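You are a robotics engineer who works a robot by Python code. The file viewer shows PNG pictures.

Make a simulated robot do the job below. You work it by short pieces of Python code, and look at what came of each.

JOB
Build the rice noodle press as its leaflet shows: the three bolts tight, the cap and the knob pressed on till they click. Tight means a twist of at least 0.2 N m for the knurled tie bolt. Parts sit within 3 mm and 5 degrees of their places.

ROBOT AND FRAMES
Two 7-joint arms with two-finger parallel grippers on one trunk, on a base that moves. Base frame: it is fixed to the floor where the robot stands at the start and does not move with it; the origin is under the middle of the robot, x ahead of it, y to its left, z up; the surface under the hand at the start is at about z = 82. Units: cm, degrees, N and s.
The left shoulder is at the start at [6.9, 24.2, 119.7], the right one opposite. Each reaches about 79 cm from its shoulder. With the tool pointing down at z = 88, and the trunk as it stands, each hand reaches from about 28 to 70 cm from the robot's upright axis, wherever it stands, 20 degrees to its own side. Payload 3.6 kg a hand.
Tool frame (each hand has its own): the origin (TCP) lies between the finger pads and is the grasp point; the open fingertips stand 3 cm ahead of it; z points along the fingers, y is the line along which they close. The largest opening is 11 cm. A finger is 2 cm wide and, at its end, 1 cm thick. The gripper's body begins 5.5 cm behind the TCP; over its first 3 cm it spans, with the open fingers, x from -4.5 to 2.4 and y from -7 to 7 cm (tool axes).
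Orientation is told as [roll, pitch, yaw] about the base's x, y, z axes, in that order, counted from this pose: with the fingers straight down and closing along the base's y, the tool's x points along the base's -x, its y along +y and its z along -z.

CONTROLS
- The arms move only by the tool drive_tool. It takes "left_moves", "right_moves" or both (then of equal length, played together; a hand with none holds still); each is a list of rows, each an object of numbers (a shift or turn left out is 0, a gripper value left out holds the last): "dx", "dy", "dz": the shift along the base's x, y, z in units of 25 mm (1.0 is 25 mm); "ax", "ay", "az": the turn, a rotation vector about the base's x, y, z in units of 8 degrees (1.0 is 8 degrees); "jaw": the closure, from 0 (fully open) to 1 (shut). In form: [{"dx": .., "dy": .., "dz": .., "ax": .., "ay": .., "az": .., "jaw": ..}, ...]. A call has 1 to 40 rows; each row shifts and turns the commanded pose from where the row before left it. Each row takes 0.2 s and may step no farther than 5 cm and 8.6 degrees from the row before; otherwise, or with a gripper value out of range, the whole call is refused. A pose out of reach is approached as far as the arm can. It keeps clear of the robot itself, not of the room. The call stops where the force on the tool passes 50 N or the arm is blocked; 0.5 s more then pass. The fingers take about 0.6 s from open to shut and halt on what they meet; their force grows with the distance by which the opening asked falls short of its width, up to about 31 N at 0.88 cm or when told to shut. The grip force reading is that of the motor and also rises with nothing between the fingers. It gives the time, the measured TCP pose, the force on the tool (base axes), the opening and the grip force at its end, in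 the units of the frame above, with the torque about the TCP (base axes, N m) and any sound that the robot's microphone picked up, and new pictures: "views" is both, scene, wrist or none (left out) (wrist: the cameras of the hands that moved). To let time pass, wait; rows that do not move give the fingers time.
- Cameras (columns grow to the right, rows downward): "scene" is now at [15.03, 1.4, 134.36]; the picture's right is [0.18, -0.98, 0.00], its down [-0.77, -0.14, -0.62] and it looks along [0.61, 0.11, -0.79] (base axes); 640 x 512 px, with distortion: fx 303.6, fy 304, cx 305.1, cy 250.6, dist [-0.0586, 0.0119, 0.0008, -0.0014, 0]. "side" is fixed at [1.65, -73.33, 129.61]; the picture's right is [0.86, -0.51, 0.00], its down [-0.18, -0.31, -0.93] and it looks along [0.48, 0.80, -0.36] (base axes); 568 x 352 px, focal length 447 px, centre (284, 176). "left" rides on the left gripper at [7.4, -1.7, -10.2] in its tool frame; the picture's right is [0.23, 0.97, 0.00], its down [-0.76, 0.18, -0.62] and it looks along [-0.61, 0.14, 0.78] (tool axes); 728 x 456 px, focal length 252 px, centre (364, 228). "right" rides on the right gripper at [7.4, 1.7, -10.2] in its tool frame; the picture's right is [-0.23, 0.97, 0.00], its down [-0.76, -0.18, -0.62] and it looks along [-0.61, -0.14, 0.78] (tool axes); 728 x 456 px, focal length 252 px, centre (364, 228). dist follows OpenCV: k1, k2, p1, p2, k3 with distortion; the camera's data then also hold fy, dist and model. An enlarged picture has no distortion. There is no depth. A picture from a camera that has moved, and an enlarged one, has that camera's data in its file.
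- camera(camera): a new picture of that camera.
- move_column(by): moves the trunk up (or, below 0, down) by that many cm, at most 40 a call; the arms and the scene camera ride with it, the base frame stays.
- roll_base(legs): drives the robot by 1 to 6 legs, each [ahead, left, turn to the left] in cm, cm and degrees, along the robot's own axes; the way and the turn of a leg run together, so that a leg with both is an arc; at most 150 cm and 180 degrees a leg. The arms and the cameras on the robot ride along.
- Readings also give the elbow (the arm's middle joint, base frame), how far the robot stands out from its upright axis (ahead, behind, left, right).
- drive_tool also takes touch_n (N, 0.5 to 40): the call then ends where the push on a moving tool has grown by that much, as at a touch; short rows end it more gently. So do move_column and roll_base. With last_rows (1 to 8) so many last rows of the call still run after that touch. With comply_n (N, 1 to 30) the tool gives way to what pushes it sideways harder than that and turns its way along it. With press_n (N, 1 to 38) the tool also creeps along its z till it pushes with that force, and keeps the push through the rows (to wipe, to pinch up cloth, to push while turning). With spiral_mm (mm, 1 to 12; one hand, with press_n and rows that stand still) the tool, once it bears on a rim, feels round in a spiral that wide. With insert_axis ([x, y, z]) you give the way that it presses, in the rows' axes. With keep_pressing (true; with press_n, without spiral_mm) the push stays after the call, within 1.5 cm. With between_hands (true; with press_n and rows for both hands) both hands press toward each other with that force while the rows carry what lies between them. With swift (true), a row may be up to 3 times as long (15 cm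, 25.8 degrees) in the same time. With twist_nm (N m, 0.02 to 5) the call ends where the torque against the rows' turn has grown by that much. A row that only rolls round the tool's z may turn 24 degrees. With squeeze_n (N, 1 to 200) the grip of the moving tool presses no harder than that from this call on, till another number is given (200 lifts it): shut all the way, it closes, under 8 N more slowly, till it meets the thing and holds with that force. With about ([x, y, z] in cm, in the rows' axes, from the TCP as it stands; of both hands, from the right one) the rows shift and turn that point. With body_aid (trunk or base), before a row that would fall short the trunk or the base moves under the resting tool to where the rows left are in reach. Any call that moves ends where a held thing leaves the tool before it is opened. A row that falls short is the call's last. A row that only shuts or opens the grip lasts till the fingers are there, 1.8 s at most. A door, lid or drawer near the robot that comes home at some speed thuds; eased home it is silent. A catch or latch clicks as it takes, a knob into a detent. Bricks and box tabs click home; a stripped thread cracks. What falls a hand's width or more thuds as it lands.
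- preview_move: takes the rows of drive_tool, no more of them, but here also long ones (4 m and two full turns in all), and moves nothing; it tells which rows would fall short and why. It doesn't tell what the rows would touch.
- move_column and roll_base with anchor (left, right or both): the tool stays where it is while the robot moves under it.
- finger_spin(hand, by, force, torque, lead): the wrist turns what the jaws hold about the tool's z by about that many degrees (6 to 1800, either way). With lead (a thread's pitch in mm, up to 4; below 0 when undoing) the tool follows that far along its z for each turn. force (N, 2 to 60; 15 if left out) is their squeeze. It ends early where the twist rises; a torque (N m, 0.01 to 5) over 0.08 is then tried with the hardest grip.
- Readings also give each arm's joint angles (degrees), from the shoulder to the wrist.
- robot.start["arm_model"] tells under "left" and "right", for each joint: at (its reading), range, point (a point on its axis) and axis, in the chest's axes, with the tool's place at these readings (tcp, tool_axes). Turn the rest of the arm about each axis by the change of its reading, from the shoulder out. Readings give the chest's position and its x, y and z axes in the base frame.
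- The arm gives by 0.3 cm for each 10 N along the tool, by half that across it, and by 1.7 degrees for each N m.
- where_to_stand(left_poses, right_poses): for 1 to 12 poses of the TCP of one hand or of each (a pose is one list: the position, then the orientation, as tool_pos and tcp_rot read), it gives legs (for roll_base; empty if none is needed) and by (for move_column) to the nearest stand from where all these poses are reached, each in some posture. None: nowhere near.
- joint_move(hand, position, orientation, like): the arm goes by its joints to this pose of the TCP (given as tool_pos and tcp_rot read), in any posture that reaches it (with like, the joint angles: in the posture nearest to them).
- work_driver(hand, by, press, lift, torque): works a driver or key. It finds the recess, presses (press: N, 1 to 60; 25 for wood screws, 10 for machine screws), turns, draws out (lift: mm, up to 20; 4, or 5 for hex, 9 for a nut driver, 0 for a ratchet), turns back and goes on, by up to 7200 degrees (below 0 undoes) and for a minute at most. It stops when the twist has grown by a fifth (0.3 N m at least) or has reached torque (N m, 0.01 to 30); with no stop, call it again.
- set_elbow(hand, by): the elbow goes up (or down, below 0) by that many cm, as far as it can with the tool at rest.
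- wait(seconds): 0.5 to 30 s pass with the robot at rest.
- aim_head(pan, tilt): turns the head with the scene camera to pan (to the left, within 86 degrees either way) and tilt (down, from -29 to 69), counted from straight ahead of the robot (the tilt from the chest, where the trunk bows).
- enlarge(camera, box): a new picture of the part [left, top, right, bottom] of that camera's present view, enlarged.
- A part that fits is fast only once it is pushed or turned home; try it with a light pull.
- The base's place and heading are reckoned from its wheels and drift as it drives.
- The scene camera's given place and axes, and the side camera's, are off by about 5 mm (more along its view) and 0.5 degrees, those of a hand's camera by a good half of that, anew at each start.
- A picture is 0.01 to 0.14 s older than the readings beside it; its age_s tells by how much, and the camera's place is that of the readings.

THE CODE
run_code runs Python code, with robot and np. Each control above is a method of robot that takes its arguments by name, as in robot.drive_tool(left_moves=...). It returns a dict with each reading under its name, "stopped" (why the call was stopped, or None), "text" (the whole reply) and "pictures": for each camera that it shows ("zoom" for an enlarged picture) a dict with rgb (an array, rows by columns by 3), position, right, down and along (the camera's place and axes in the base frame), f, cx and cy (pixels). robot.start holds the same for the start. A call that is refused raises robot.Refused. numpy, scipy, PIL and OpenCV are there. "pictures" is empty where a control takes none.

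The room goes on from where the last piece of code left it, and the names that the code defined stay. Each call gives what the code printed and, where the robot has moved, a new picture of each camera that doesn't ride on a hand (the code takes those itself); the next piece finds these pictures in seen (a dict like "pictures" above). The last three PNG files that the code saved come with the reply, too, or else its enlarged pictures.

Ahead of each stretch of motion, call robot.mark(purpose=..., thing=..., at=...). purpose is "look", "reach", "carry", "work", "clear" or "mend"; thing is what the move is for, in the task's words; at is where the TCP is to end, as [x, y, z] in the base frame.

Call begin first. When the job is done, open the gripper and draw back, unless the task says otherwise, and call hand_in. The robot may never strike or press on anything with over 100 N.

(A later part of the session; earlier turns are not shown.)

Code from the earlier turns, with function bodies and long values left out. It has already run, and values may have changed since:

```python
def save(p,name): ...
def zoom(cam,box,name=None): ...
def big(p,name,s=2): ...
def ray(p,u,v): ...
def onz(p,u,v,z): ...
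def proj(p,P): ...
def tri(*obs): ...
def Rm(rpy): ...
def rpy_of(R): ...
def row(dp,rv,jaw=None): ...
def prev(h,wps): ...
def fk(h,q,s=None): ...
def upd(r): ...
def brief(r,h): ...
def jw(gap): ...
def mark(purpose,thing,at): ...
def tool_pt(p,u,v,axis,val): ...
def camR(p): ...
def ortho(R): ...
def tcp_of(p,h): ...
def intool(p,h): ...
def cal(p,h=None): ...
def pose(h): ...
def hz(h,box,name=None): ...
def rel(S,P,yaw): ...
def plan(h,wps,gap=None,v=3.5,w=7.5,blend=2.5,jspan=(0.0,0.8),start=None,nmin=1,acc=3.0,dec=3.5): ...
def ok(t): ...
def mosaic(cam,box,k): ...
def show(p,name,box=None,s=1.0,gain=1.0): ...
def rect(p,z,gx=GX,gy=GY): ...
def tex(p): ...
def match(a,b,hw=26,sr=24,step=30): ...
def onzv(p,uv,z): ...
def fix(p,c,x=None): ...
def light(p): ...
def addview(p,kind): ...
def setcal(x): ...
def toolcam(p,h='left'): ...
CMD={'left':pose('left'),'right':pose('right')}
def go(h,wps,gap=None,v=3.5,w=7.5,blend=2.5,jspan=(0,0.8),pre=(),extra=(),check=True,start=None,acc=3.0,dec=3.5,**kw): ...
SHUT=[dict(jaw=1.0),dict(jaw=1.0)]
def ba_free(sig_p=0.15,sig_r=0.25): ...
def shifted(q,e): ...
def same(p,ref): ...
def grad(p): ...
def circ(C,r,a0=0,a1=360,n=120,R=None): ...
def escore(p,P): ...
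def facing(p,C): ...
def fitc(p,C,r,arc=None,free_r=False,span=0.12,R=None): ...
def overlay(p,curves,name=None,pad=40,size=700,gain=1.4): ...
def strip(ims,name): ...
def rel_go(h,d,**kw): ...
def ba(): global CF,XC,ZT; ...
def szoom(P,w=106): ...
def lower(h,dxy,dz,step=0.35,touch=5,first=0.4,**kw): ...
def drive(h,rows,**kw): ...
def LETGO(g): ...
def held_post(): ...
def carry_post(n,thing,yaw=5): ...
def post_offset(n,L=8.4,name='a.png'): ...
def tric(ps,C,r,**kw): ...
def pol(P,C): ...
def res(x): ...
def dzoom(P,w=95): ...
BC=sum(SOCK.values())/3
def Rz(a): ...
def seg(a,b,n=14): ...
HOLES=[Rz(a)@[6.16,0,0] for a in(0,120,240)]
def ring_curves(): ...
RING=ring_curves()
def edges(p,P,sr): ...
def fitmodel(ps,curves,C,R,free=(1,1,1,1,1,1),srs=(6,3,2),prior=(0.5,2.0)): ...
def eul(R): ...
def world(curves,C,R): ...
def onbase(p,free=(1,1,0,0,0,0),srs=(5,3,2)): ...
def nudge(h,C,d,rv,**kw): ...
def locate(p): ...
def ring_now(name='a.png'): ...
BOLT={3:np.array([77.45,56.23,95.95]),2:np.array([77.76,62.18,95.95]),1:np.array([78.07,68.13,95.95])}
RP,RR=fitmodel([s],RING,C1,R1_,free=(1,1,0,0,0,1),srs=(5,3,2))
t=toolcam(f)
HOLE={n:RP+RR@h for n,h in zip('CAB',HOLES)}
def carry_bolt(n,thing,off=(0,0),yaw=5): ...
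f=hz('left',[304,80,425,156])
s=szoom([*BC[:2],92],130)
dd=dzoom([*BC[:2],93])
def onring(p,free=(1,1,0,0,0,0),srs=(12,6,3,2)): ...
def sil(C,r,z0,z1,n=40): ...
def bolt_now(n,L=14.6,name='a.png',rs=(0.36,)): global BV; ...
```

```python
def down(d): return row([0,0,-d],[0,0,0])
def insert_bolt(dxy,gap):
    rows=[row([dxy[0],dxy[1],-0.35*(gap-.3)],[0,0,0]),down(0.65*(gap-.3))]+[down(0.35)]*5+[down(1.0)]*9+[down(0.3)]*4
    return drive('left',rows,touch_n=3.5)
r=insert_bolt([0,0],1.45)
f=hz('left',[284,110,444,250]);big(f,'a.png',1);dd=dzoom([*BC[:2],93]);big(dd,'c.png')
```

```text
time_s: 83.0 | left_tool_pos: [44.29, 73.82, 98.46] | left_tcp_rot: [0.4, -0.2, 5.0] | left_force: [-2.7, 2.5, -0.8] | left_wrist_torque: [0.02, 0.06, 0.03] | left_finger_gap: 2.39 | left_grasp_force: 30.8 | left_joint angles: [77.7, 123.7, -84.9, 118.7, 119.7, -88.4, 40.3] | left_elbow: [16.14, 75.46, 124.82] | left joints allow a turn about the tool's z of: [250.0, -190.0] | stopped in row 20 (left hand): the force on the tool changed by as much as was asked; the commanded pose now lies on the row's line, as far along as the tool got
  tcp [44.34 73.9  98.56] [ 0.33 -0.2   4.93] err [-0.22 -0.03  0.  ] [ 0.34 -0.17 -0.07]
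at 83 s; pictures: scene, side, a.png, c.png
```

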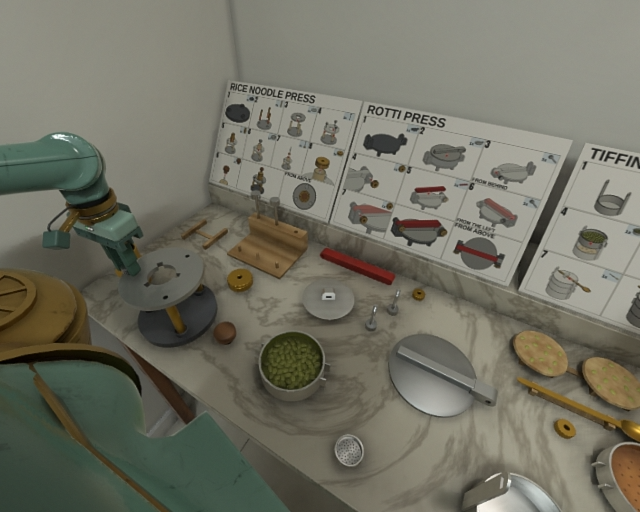

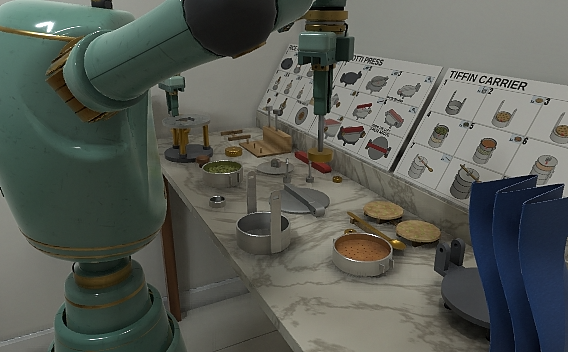

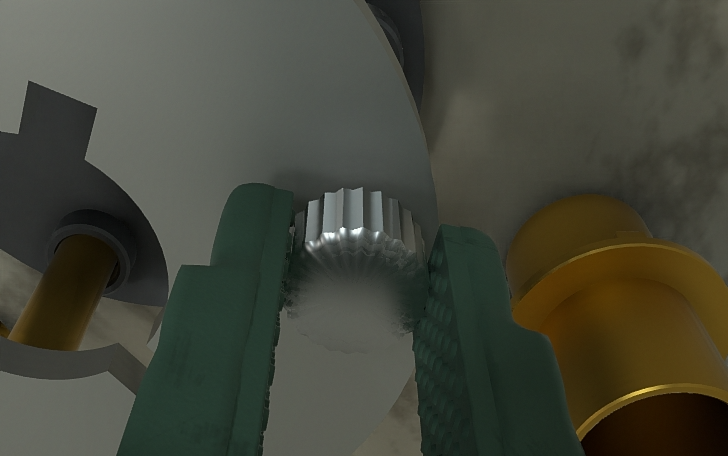

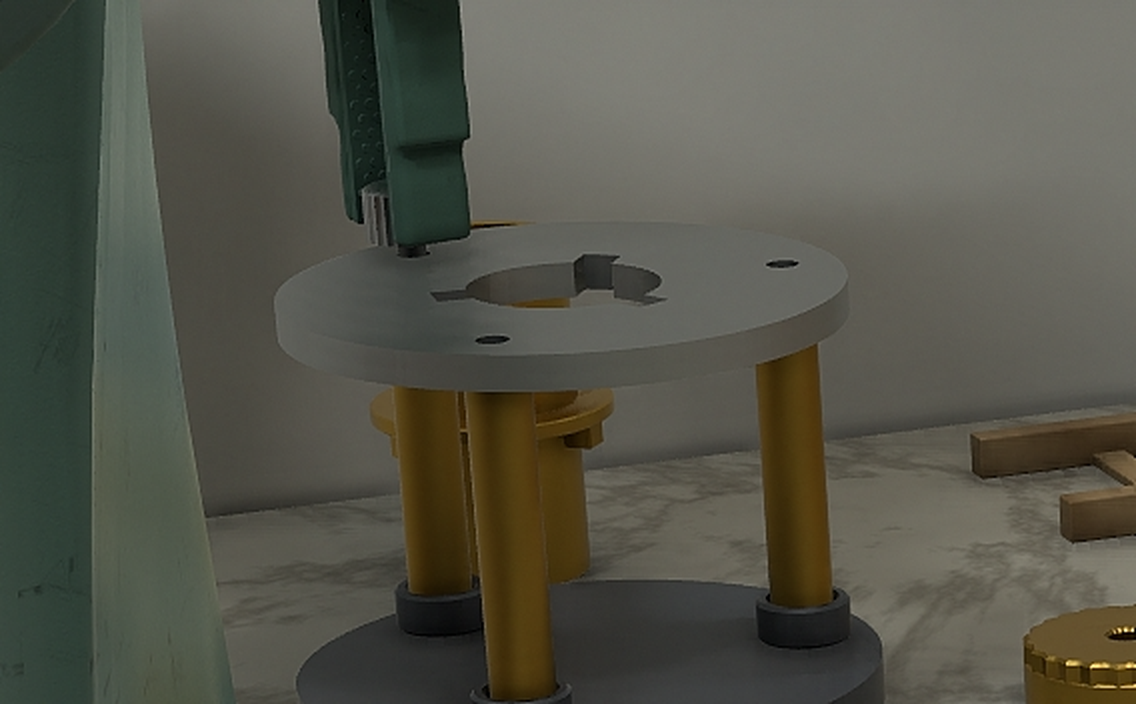

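```python
def fetch_bolt(k,prev_thing,thing):
    p0=CMD['left'][0]
    mark('clear',prev_thing,p0);drive('left',LETGO(4.4))
    P=BOLT[k]+[0.22,0.2,1.7]
    mark('reach',thing,P)
    go('left',[([p0[0],p0[1],104],None),([P[0],P[1],104],[0,0,-5]),(P,[0,0,-5])],blend=3.2,dec=5)
    f=hz('left',[284,110,444,250]);big(f,'a.png');t=toolcam(f)
    c,_=fitc(t,[0,0,9.5],0.45,arc=(-100,100),span=.3);print('hole in tool',c);return f
f=fetch_bolt(2,'first bolt','second bolt')
def ring_check(name='b.png'):
    global RP,RR
    s=onbase(szoom([*BC[:2],90],140));RP,RR=fitmodel([s],RING,RP,RR,free=(1,1,0,0,0,1),srs=(5,3,2));print('ring',RP,eul(RR));overlay(s,world(RING,RP,RR),name)
    HOLE.update({n:RP+RR@h for n,h in zip('CAB',HOLES)})
ring_check()
```

```text
time_s: 84.4 | left_tool_pos: [44.26, 73.94, 98.34] | left_tcp_rot: [0.4, -0.2, 4.9] | left_force: [0.3, 0.6, -0.4] | left_mean force: [-0.6, 0.26, -0.64] | left_wrist_torque: [0.0, 0.0, 0.01] | left_finger_gap: 4.4 | left_grasp_force: 0.1 | left_joint angles: [77.6, 123.6, -85.0, 118.6, 119.7, -88.2, 40.1] | left_elbow: [16.14, 75.46, 124.82] | left joints allow a turn about the tool's z of: [250.0, -190.0]
  tcp [44.5  73.93 98.49] [ 0.28 -0.19  4.96] err [-0.06 -0.01 -0.06] [ 0.29 -0.17 -0.04]
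time_s: 88.6 | left_tool_pos: [77.78, 62.24, 97.67] | left_tcp_rot: [0.4, -0.1, -5.0] | left_force: [0.1, 0.2, -0.8] | left_wrist_torque: [-0.02, -0.03, 0.03] | left_finger_gap: 4.4 | left_grasp_force: 0.1 | left_joint angles: [76.6, 49.9, -48.0, 47.0, 104.2, -121.8, 41.3] | left_elbow: [48.89, 61.61, 113.94] | left joints allow a turn about the tool's z of: [210.0, -130.0]
  tcp [77.87 62.23 97.56] [ 0.33 -0.01 -4.91] err [-0.11 -0.15 -0.09] [ 0.33 -0.03  0.09]
hole in tool [0.01 0.   9.5 ]
  fit n 241 med 0.44
  shift [0.01 0.02 0.  ]
  fit n 496 med 0.25
ring [46.96 68.04 94.9 ] [ 0.17 -0.12 -6.29]
at 89 s; pictures: scene, side, a.png, b.png
```

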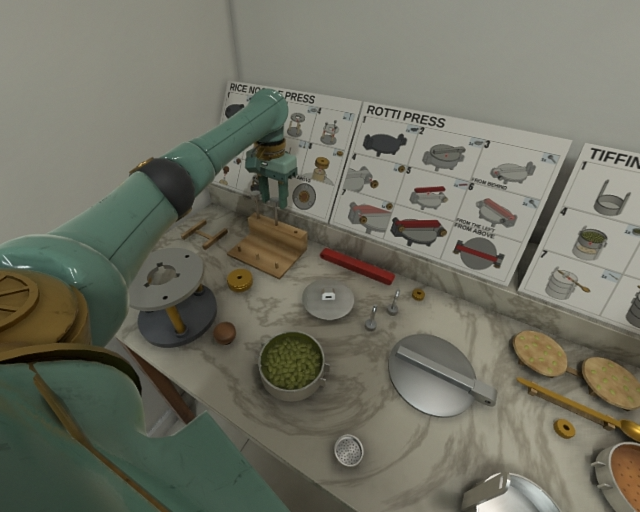

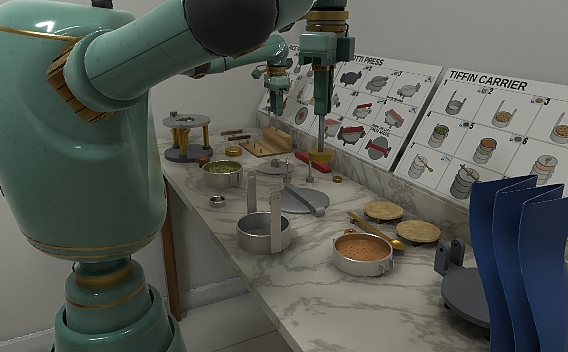

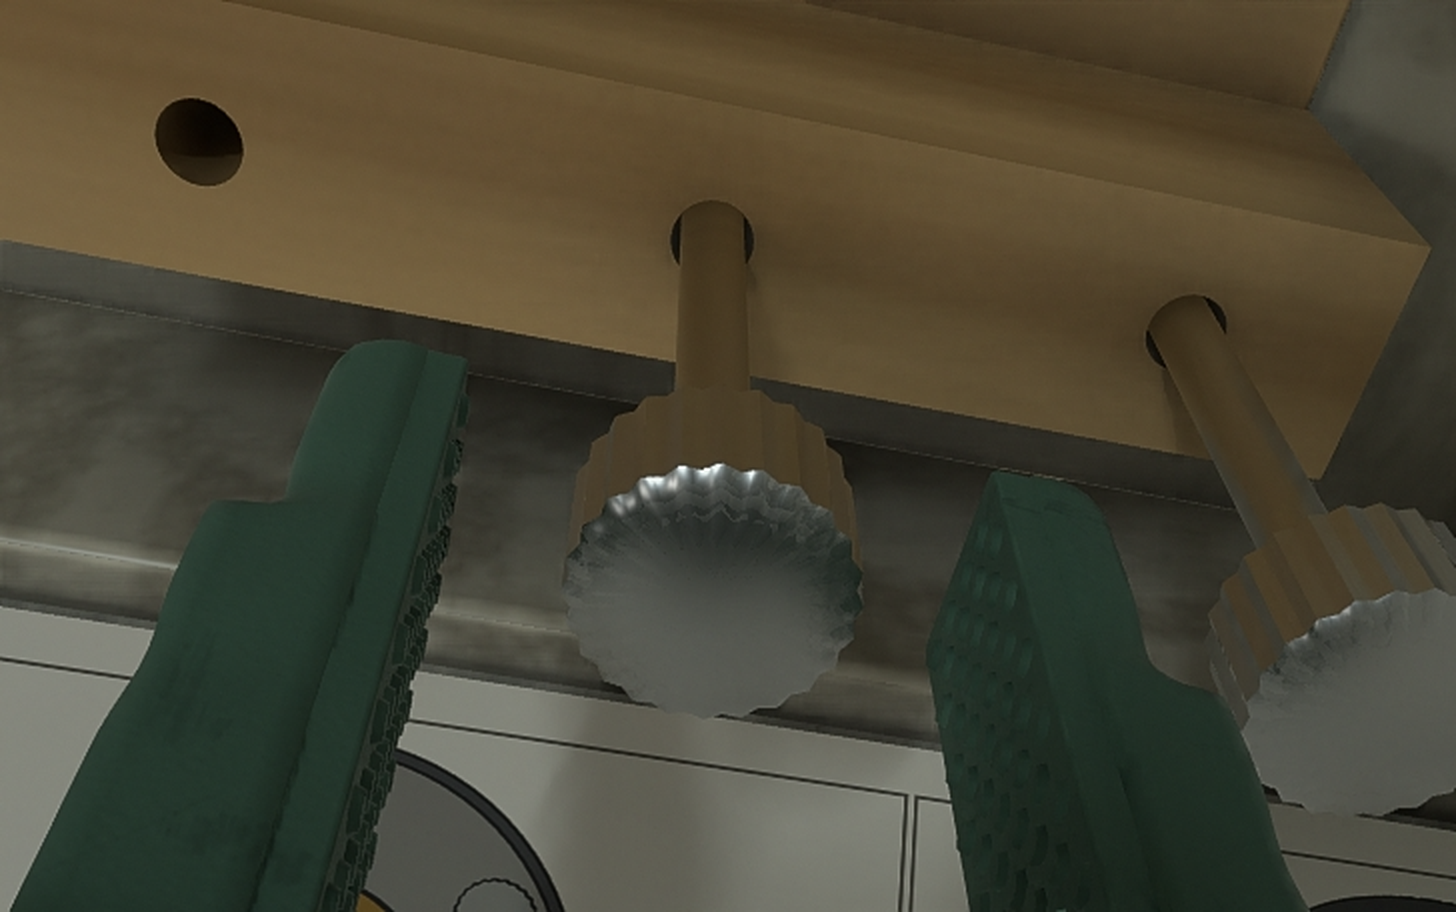

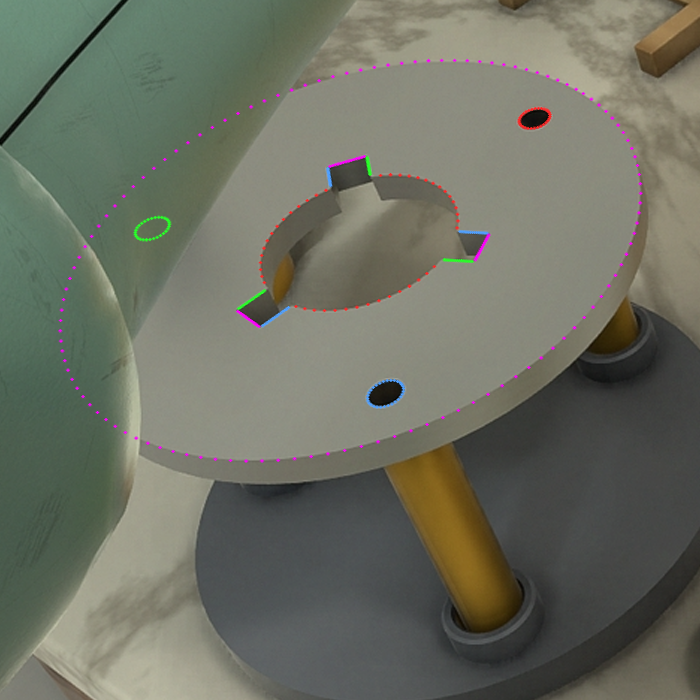

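```python
drive('left',SHUT)
def carry_bolt(n,thing,off=(0,0),yaw=5):
    p0=CMD['left'][0];T=HOLE[n]+[off[0],off[1],15.8];mark('carry',thing,[T[0],T[1],98.5]);u=(p0-T)[:2];u/=np.linalg.norm(u)
    return go('left',[([p0[0],p0[1],106.5],None),([p0[0]-8*u[0],p0[1]-8*u[1],112.5],None),([T[0]+2*u[0],T[1]+2*u[1],112.5],[0,0,yaw]),(T,[0,0,yaw])],v=3.0,acc=4,dec=5,blend=2.5)
carry_bolt('B','second bolt',off=(0.1,0.2))
C,R=bolt_now('B',rs=(0.375,))
```

```text
time_s: 89.4 | left_tool_pos: [77.75, 62.29, 97.71] | left_tcp_rot: [0.3, 0.0, -5.0] | left_force: [-0.4, -1.1, 1.4] | left_mean force: [-0.01, -0.48, 1.25] | left_wrist_torque: [-0.09, 0.04, 0.0] | left_finger_gap: 2.41 | left_grasp_force: 31.5 | left_joint angles: [76.7, 49.9, -47.9, 46.8, 104.3, -121.9, 41.1] | left_elbow: [48.89, 61.61, 113.94] | left joints allow a turn about the tool's z of: [210.0, -130.0]
  tcp [77.86 62.24 97.61] [ 0.27  0.11 -4.99] err [-0.12 -0.14 -0.04] [0.28 0.09 0.01]
time_s: 94.0 | left_tool_pos: [43.03, 63.14, 110.73] | left_tcp_rot: [0.2, 0.1, 4.7] | left_force: [-0.6, 0.2, -1.0] | left_wrist_torque: [-0.01, 0.03, -0.01] | left_finger_gap: 2.41 | left_grasp_force: 30.6 | left_joint angles: [86.7, 119.3, -59.7, 134.3, 152.7, -125.8, 81.6] | left_elbow: [17.91, 75.72, 123.66] | left joints allow a turn about the tool's z of: [270.0, -130.0]
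  tcp [ 43.28  63.11 110.82] [0.24 0.25 4.71] err [-0.14 -0.16  0.15] [ 0.22  0.27 -0.29]
  fit n 369 med 0.24
  shift [-0.02 -0.11 -0.02]
  fit n 572 med 0.24
  shift [-0.01 -0.09  0.  ]
  fit n 565 med 0.47
  shift [ 0.01  0.   -0.08]
  fit n 230 med 0.25
0.375 tip [43.22 62.99 96.21] tilt [-0.12  0.75 -0.  ] to hole [ 0.1   0.08 -1.33] tcp [ 43.26  63.01 110.81]
at 94 s; pictures: scene, side, a.png
```

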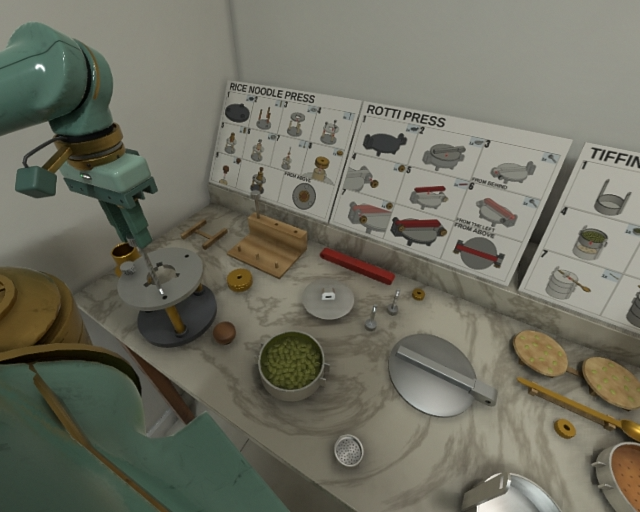

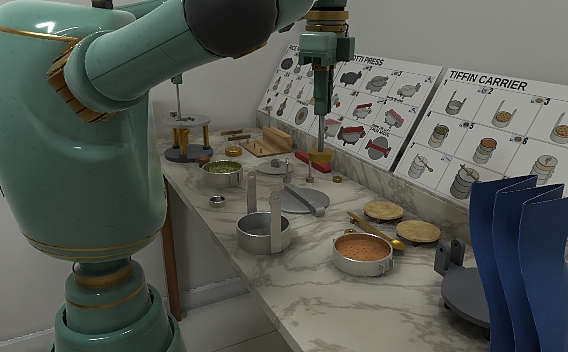

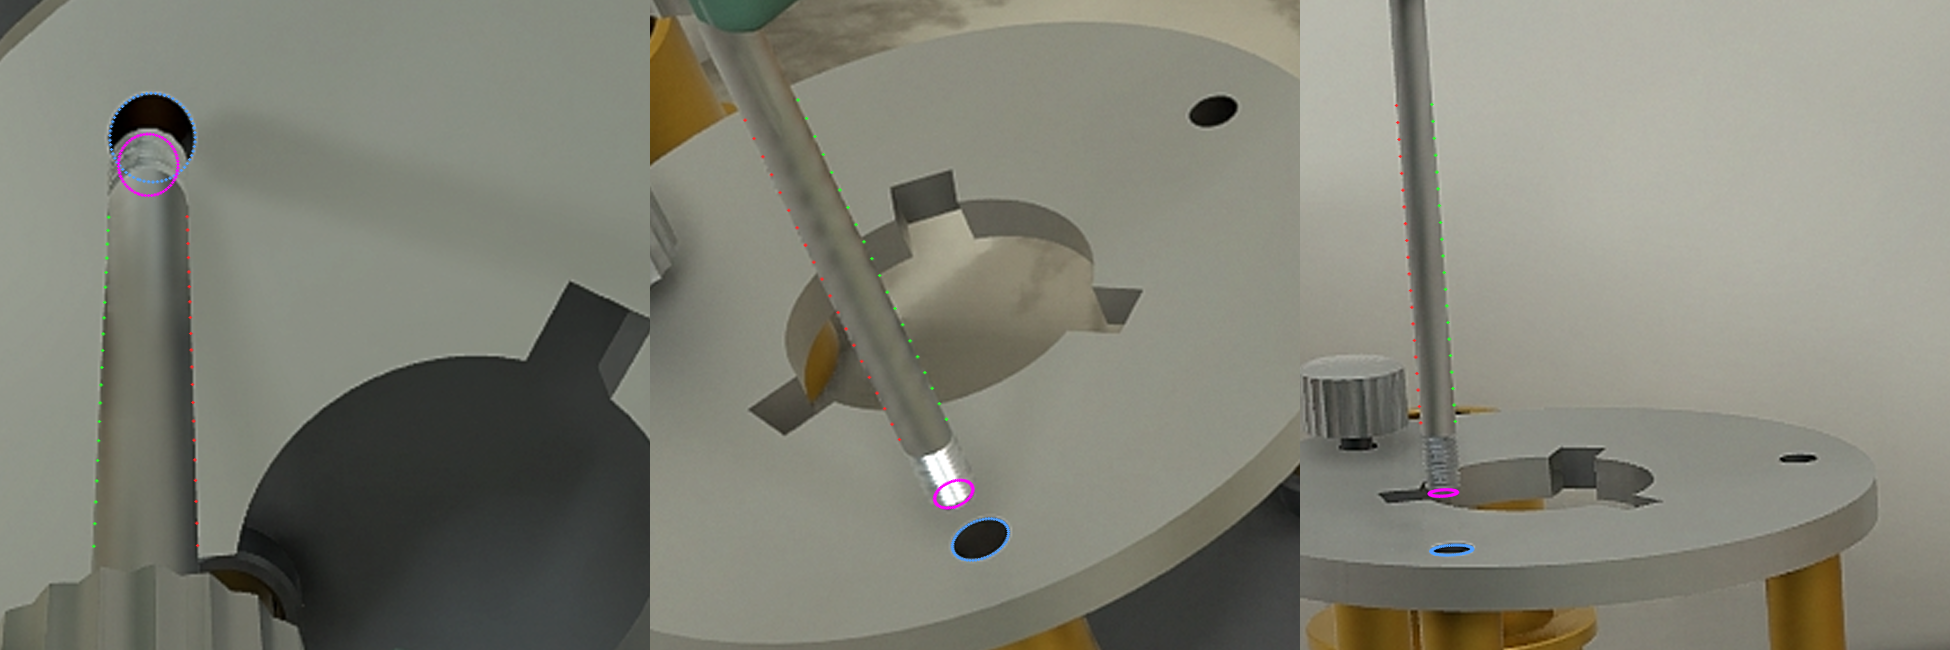

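```python
RP=RP+[0,0.05,0];HOLE.update({n:RP+RR@h for n,h in zip('CAB',HOLES)})
nudge('left',C,[0.1,0.08,-0.85],[0.05,-0.55,0],v=0.6,acc=1,dec=1)
C,R=bolt_now('B',rs=(0.375,))
```

```text
time_s: 95.1 | left_tool_pos: [43.09, 63.1, 109.82] | left_tcp_rot: [0.3, -0.7, 5.0] | left_force: [0.6, 0.4, -1.6] | left_wrist_torque: [0.05, -0.01, -0.01] | left_finger_gap: 2.41 | left_grasp_force: 31.3 | left_joint angles: [88.4, 119.8, -62.8, 135.2, 149.3, -123.5, 80.2] | left_elbow: [17.45, 75.67, 123.06] | left joints allow a turn about the tool's z of: [270.0, -130.0]
  tcp [ 43.24  63.11 109.9 ] [ 0.28 -0.59  5.03] err [-0.14 -0.23  0.07] [ 0.28 -0.01  0.04]
  fit n 380 med 0.25
  shift [0.04 0.06 0.01]
  fit n 562 med 0.24
  shift [-0.04 -0.02  0.  ]
  fit n 570 med 0.44
  shift [-0.    0.   -0.06]
  fit n 227 med 0.24
0.375 tip [43.46 63.2  95.3 ] tilt [ 0.11 -0.24 -0.  ] to hole [-0.14 -0.07 -0.43] tcp [ 43.28  63.17 109.9 ]
at 95 s; pictures: scene, side, a.png
```

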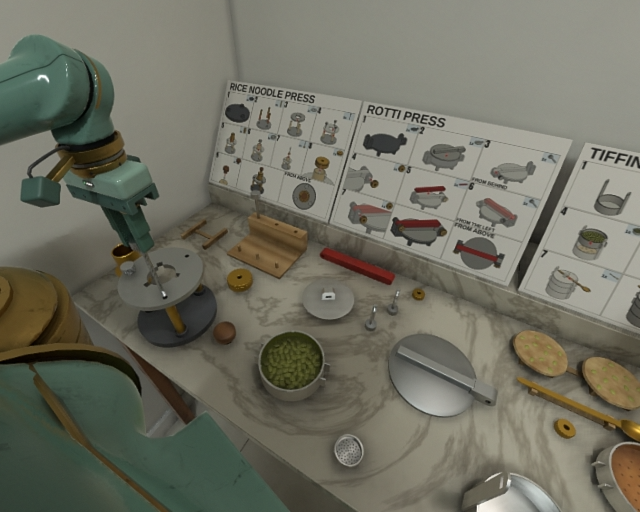

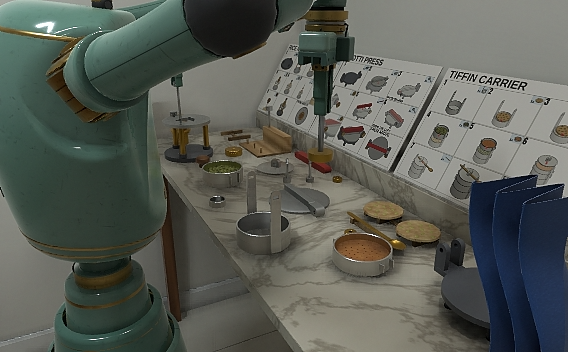

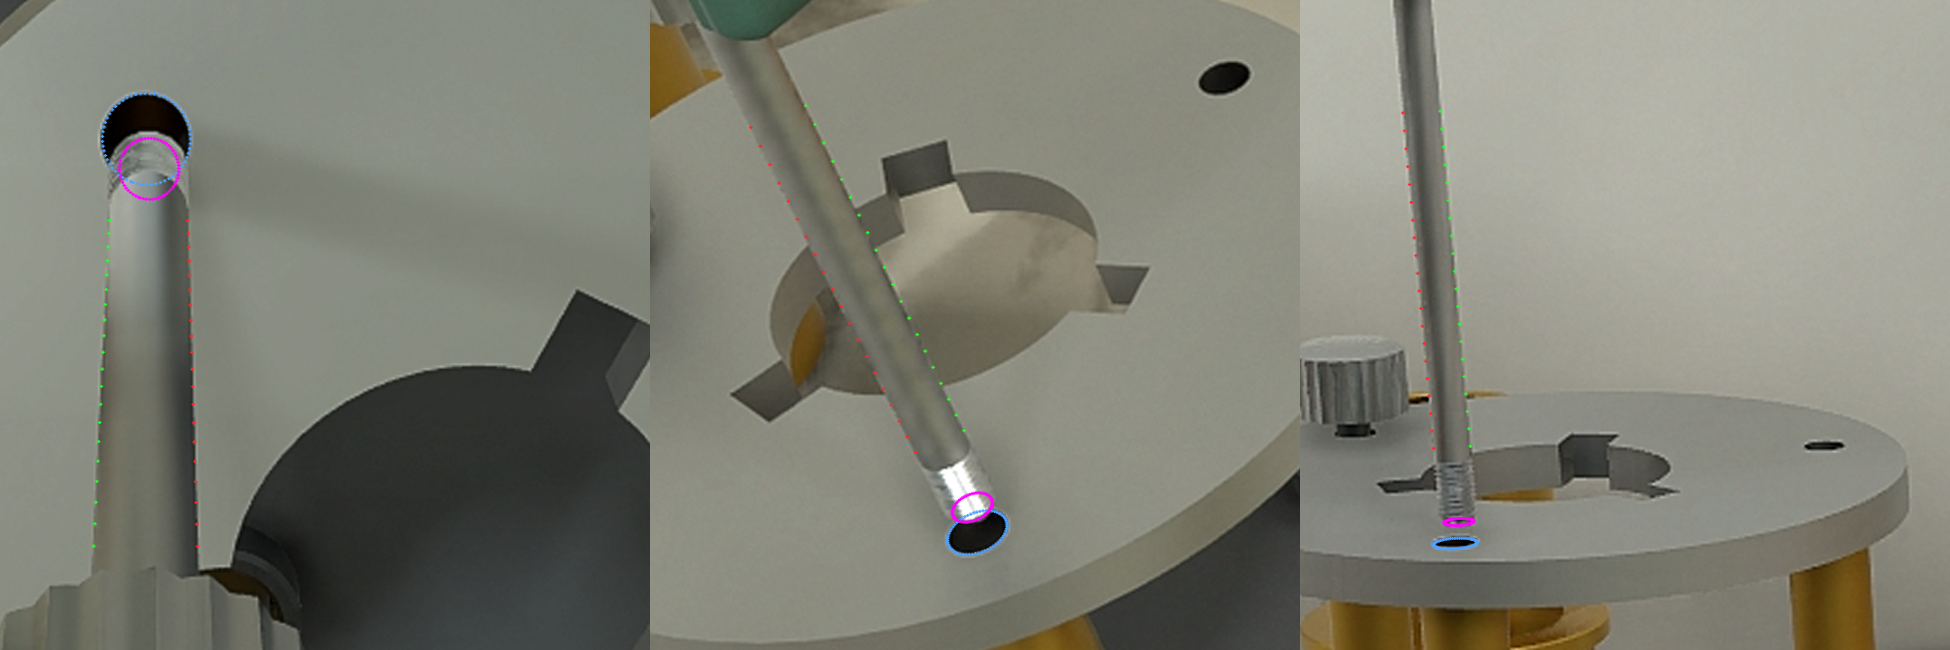

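```python
drive('left',[row([-0.1,-0.045,-0.08],[0,0,0])])
C,R=bolt_now('B',rs=(0.375,))
def insert_bolt(C):
    g=C[2]-0.1-94.9
    rows=([down((g-.3)/2)]*2 if g>0.6 else [down(max(g-.3,0.05))])+[down(0.35)]*5+[down(1.0)]*9+[down(0.3)]*4
    return drive('left',rows,touch_n=3.5)
if np.linalg.norm((HOLE['B']+[.02,.02,0]-C)[:2])<0.075:
    insert_bolt(C);big(dzoom([*BC[:2],93]),'c.png')
```

```text
time_s: 95.5 | left_tool_pos: [42.98, 63.12, 109.69] | left_tcp_rot: [0.3, -0.7, 5.0] | left_force: [0.1, -0.4, -0.9] | left_wrist_torque: [-0.02, 0.01, 0.02] | left_finger_gap: 2.41 | left_grasp_force: 31.5 | left_joint angles: [88.5, 120.1, -62.9, 135.5, 149.2, -123.3, 80.1] | left_elbow: [17.47, 75.91, 123.1] | left joints allow a turn about the tool's z of: [270.0, -130.0]
  tcp [ 43.08  63.11 109.79] [ 0.28 -0.63  4.99] err [-0.2  -0.19  0.05] [ 0.28 -0.05 -0.01]
  fit n 377 med 0.22
  shift [0.04 0.04 0.01]
  fit n 559 med 0.24
  shift [-0.03 -0.02  0.  ]
  fit n 568 med 0.46
  shift [-0.    0.   -0.06]
  fit n 226 med 0.24
0.375 tip [43.3  63.17 95.2 ] tilt [0.02 0.01 0.  ] to hole [ 0.02 -0.05 -0.33] tcp [ 43.12  63.15 109.8 ]
time_s: 101.5 | left_tool_pos: [42.93, 63.16, 98.36] | left_tcp_rot: [0.3, -0.8, 5.0] | left_force: [1.1, 0.6, -0.3] | left_wrist_torque: [-0.03, -0.04, -0.03] | left_finger_gap: 2.41 | left_grasp_force: 31.2 | left_joint angles: [99.2, 120.8, -96.7, 138.5, 117.7, -104.7, 70.2] | left_elbow: [16.96, 76.0, 119.13] | left joints allow a turn about the tool's z of: [270.0, -110.0] | stopped in row 19 (left hand): the force on the tool changed by as much as was asked; the commanded pose now lies on the row's line, as far along as the tool got
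  tcp [43.01 63.12 98.49] [ 0.27 -0.75  4.97] err [-0.27 -0.18  0.  ] [ 0.28 -0.18 -0.03]
at 102 s; pictures: scene, side, a.png, c.png
```

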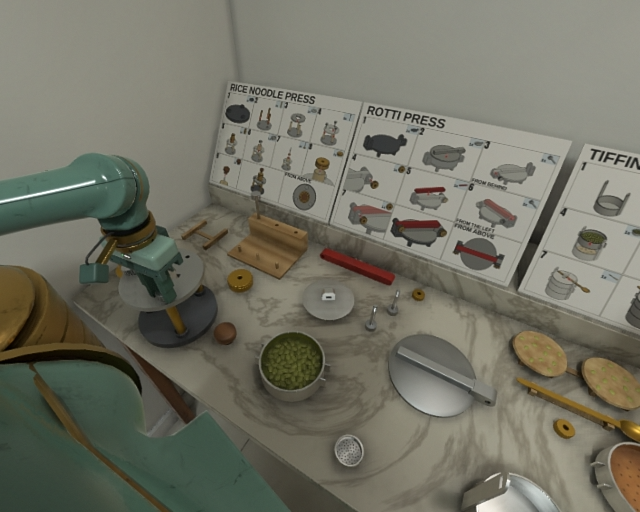

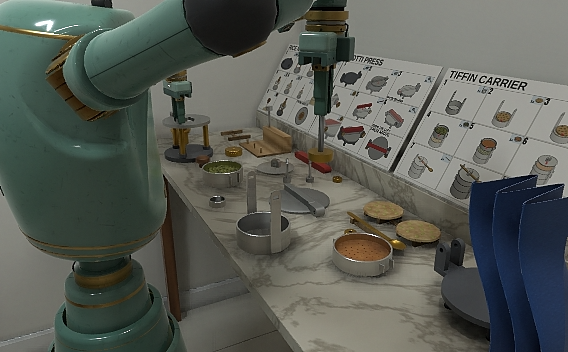

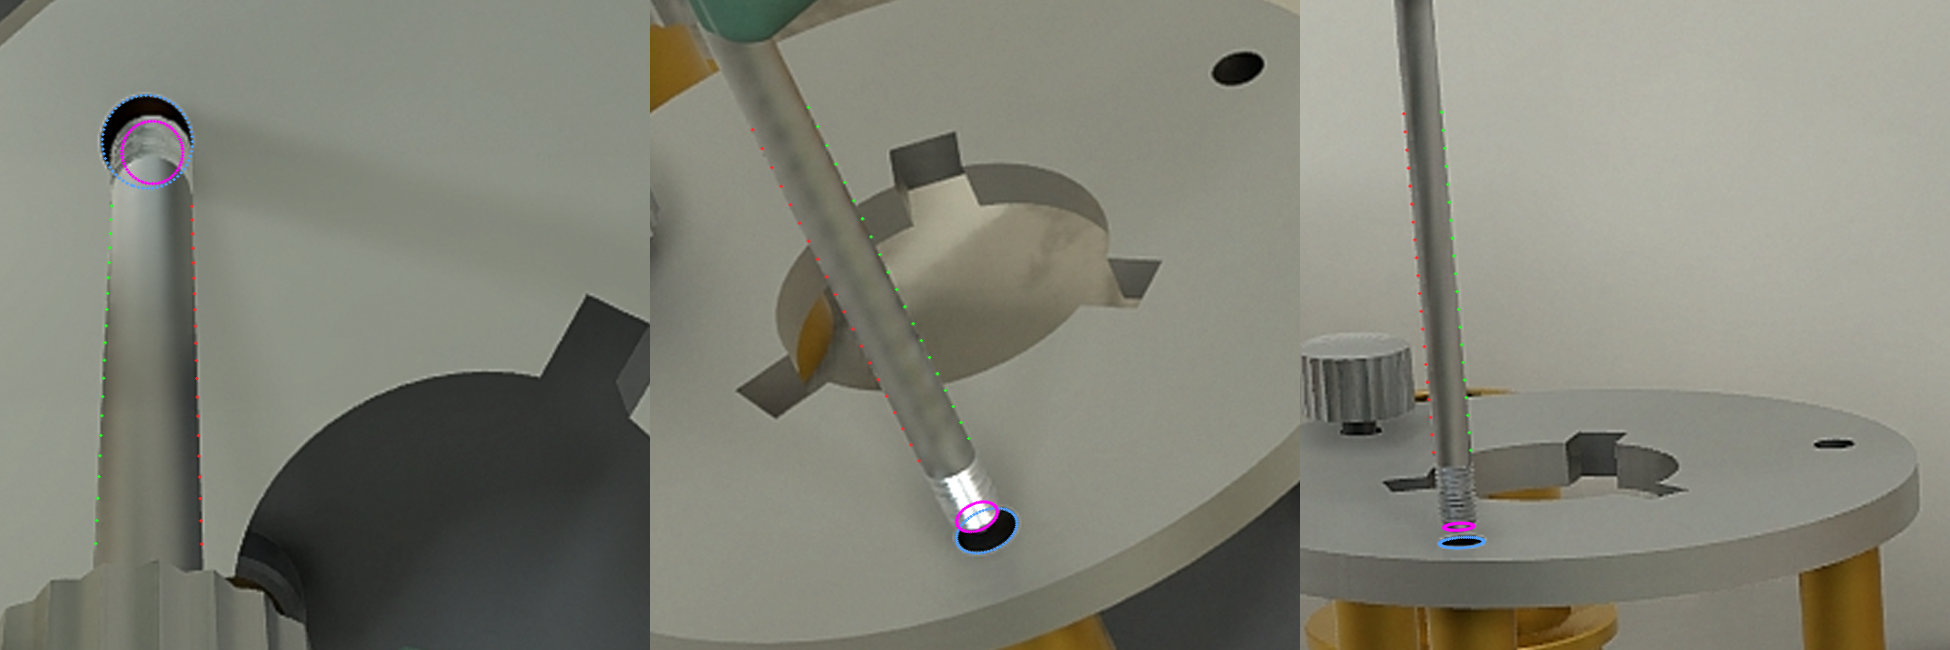

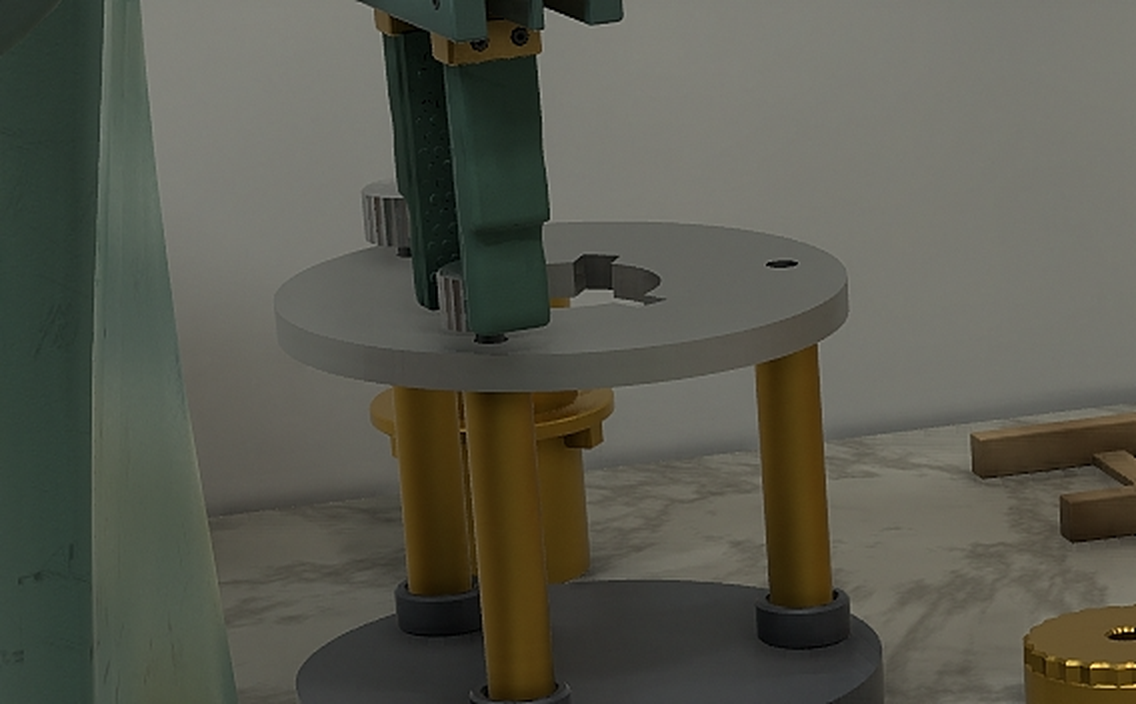

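```python
f=fetch_bolt(1,'second bolt','third bolt')
```

```text
time_s: 102.1 | left_tool_pos: [42.94, 63.13, 98.32] | left_tcp_rot: [0.3, -0.7, 5.0] | left_force: [-0.2, -0.8, -0.7] | left_mean force: [0.41, 0.79, -0.39] | left_wrist_torque: [0.0, 0.02, -0.01] | left_finger_gap: 4.38 | left_grasp_force: 0.1 | left_joint angles: [99.1, 120.8, -96.8, 138.6, 117.6, -104.6, 70.2] | left_elbow: [16.96, 76.0, 119.13] | left joints allow a turn about the tool's z of: [270.0, -110.0]
  tcp [43.14 63.24 98.39] [ 0.35 -0.59  5.01] err [-0.14 -0.05 -0.1 ] [ 0.35 -0.    0.02]
time_s: 106.2 | left_tool_pos: [77.99, 68.21, 97.39] | left_tcp_rot: [0.4, -0.1, -4.8] | left_force: [0.3, -0.5, -0.1] | left_wrist_torque: [-0.03, -0.02, 0.01] | left_finger_gap: 4.38 | left_grasp_force: 0.1 | left_joint angles: [90.0, 49.3, -76.6, 26.4, 115.1, -107.6, 20.4] | left_elbow: [49.82, 60.5, 117.51] | left joints allow a turn about the tool's z of: [190.0, -150.0]
  tcp [78.25 68.3  97.57] [ 0.36  0.02 -4.93] err [-0.04 -0.03 -0.08] [ 0.36 -0.01  0.07]
hole in tool [-0.05 -0.01  9.5 ]
at 106 s; pictures: scene, side, a.png
```

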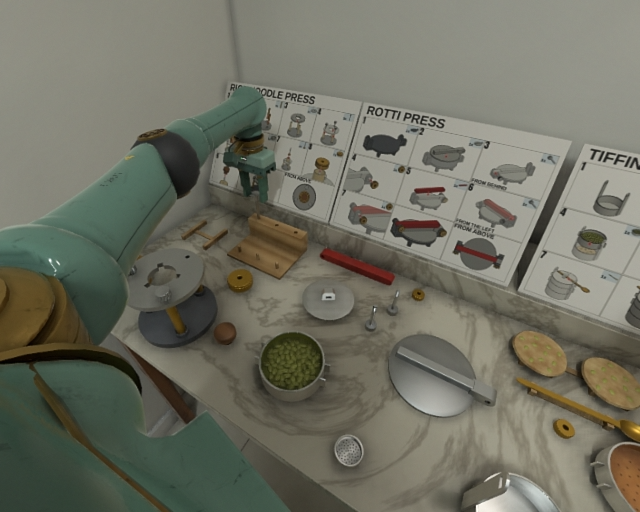

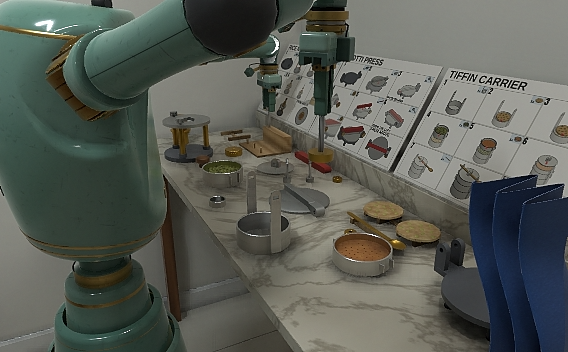

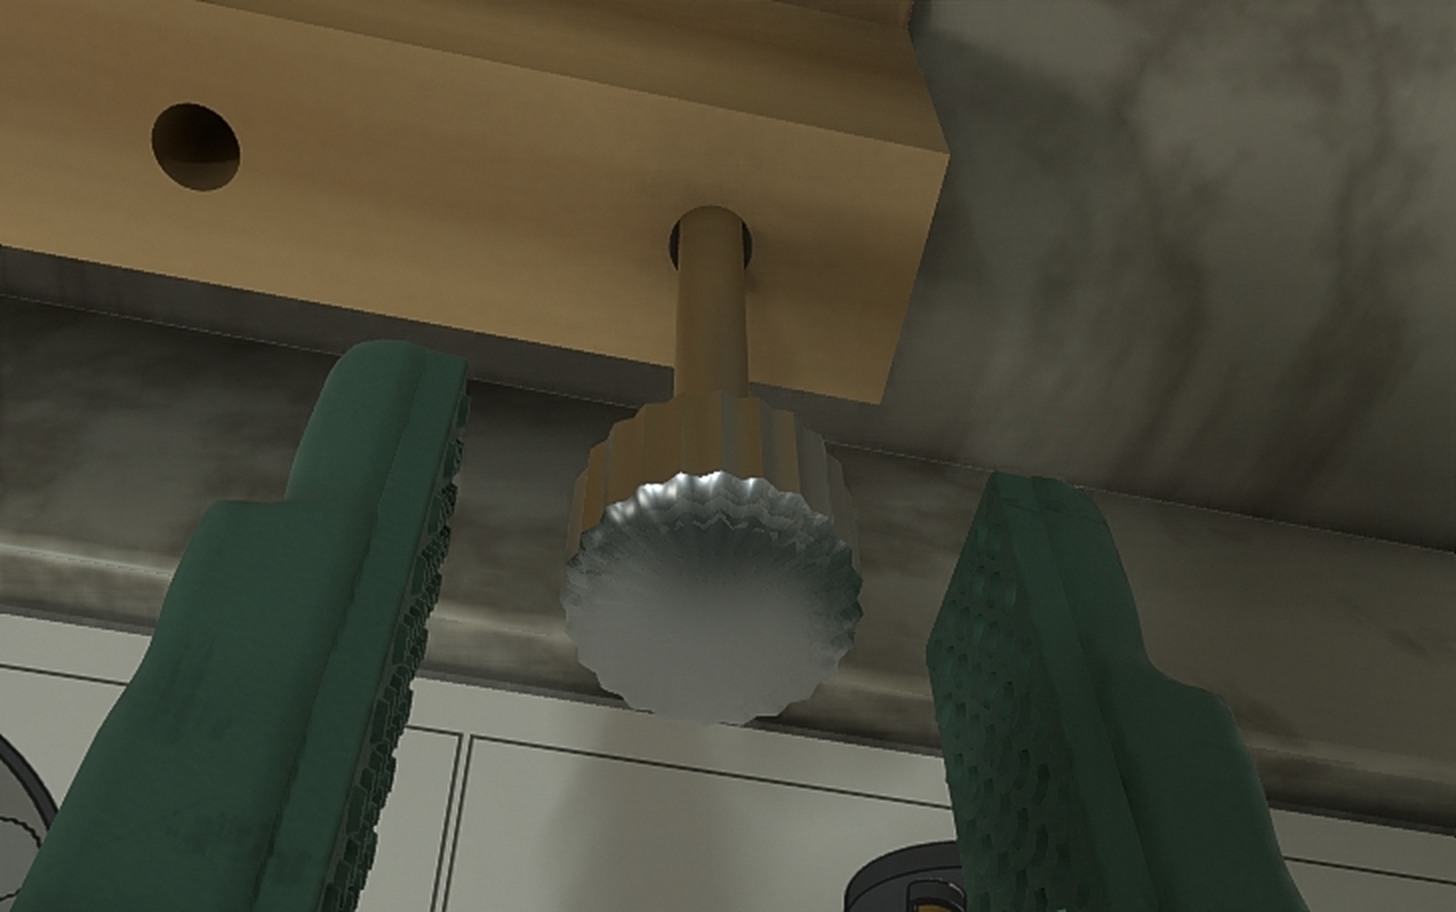

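```python
drive('left',SHUT)
def carry_bolt(n,thing,off=(0,0),yaw=5):
    p0=CMD['left'][0];T=HOLE[n]+[off[0],off[1],15.5];mark('carry',thing,[T[0],T[1],98.5]);u=(p0-T)[:2];u/=np.linalg.norm(u)
    return go('left',[([p0[0],p0[1],106.5],None),([p0[0]-8*u[0],p0[1]-8*u[1],112.5],None),([T[0]+1*u[0],T[1]+1*u[1],112.8],[0,0,yaw]),(T,[0,0,yaw])],v=3.0,acc=4,dec=5,blend=2.5)
carry_bolt('C','third bolt',off=(0.15,0.17),yaw=0)
ring_check()
C,R=bolt_now('C',rs=(0.375,))
```

```text
time_s: 107.0 | left_tool_pos: [77.98, 68.18, 97.44] | left_tcp_rot: [0.2, -0.2, -4.9] | left_force: [-0.3, 0.4, 1.1] | left_mean force: [-0.07, -0.78, 0.91] | left_wrist_torque: [-0.08, 0.0, -0.03] | left_finger_gap: 2.41 | left_grasp_force: 30.8 | left_joint angles: [90.1, 49.2, -76.5, 26.3, 115.1, -107.7, 20.3] | left_elbow: [49.97, 60.55, 117.85] | left joints allow a turn about the tool's z of: [190.0, -150.0]
  tcp [78.2  68.21 97.61] [ 0.26 -0.03 -4.98] err [-0.09 -0.12 -0.04] [ 0.25 -0.05  0.02]
time_s: 110.9 | left_tool_pos: [52.9, 67.46, 110.27] | left_tcp_rot: [0.5, 0.1, -0.2] | left_force: [0.4, -0.8, -1.7] | left_wrist_torque: [-0.01, 0.0, -0.02] | left_finger_gap: 2.41 | left_grasp_force: 31.4 | left_joint angles: [107.5, 101.9, -79.9, 112.1, 149.5, -140.4, 79.2] | left_elbow: [26.99, 76.27, 119.8] | left joints allow a turn about the tool's z of: [270.0, -100.0]
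  tcp [ 53.03  67.36 110.47] [ 0.51  0.02 -0.21] err [-0.2  -0.22  0.06] [ 0.51  0.02 -0.21]
  fit n 229 med 0.4
  shift [0.01 0.13 0.  ]
  fit n 526 med 0.5
ring [46.95 67.99 94.9 ] [ 0.17 -0.12 -6.41]
  fit n 305 med 0.24
  shift [-0.04 -0.1  -0.12]
  fit n 500 med 0.52
  shift [0.02 0.14 0.  ]
  fit n 479 med 0.44
  shift [ 0.03  0.   -0.08]
  fit n 211 med 0.43
0.375 tip [53.05 67.36 95.76] tilt [0.43 0.7  0.  ] to hole [ 0.02 -0.06 -0.85] tcp [ 52.99  67.26 110.36]
at 111 s; pictures: scene, side, b.png, a.png
```

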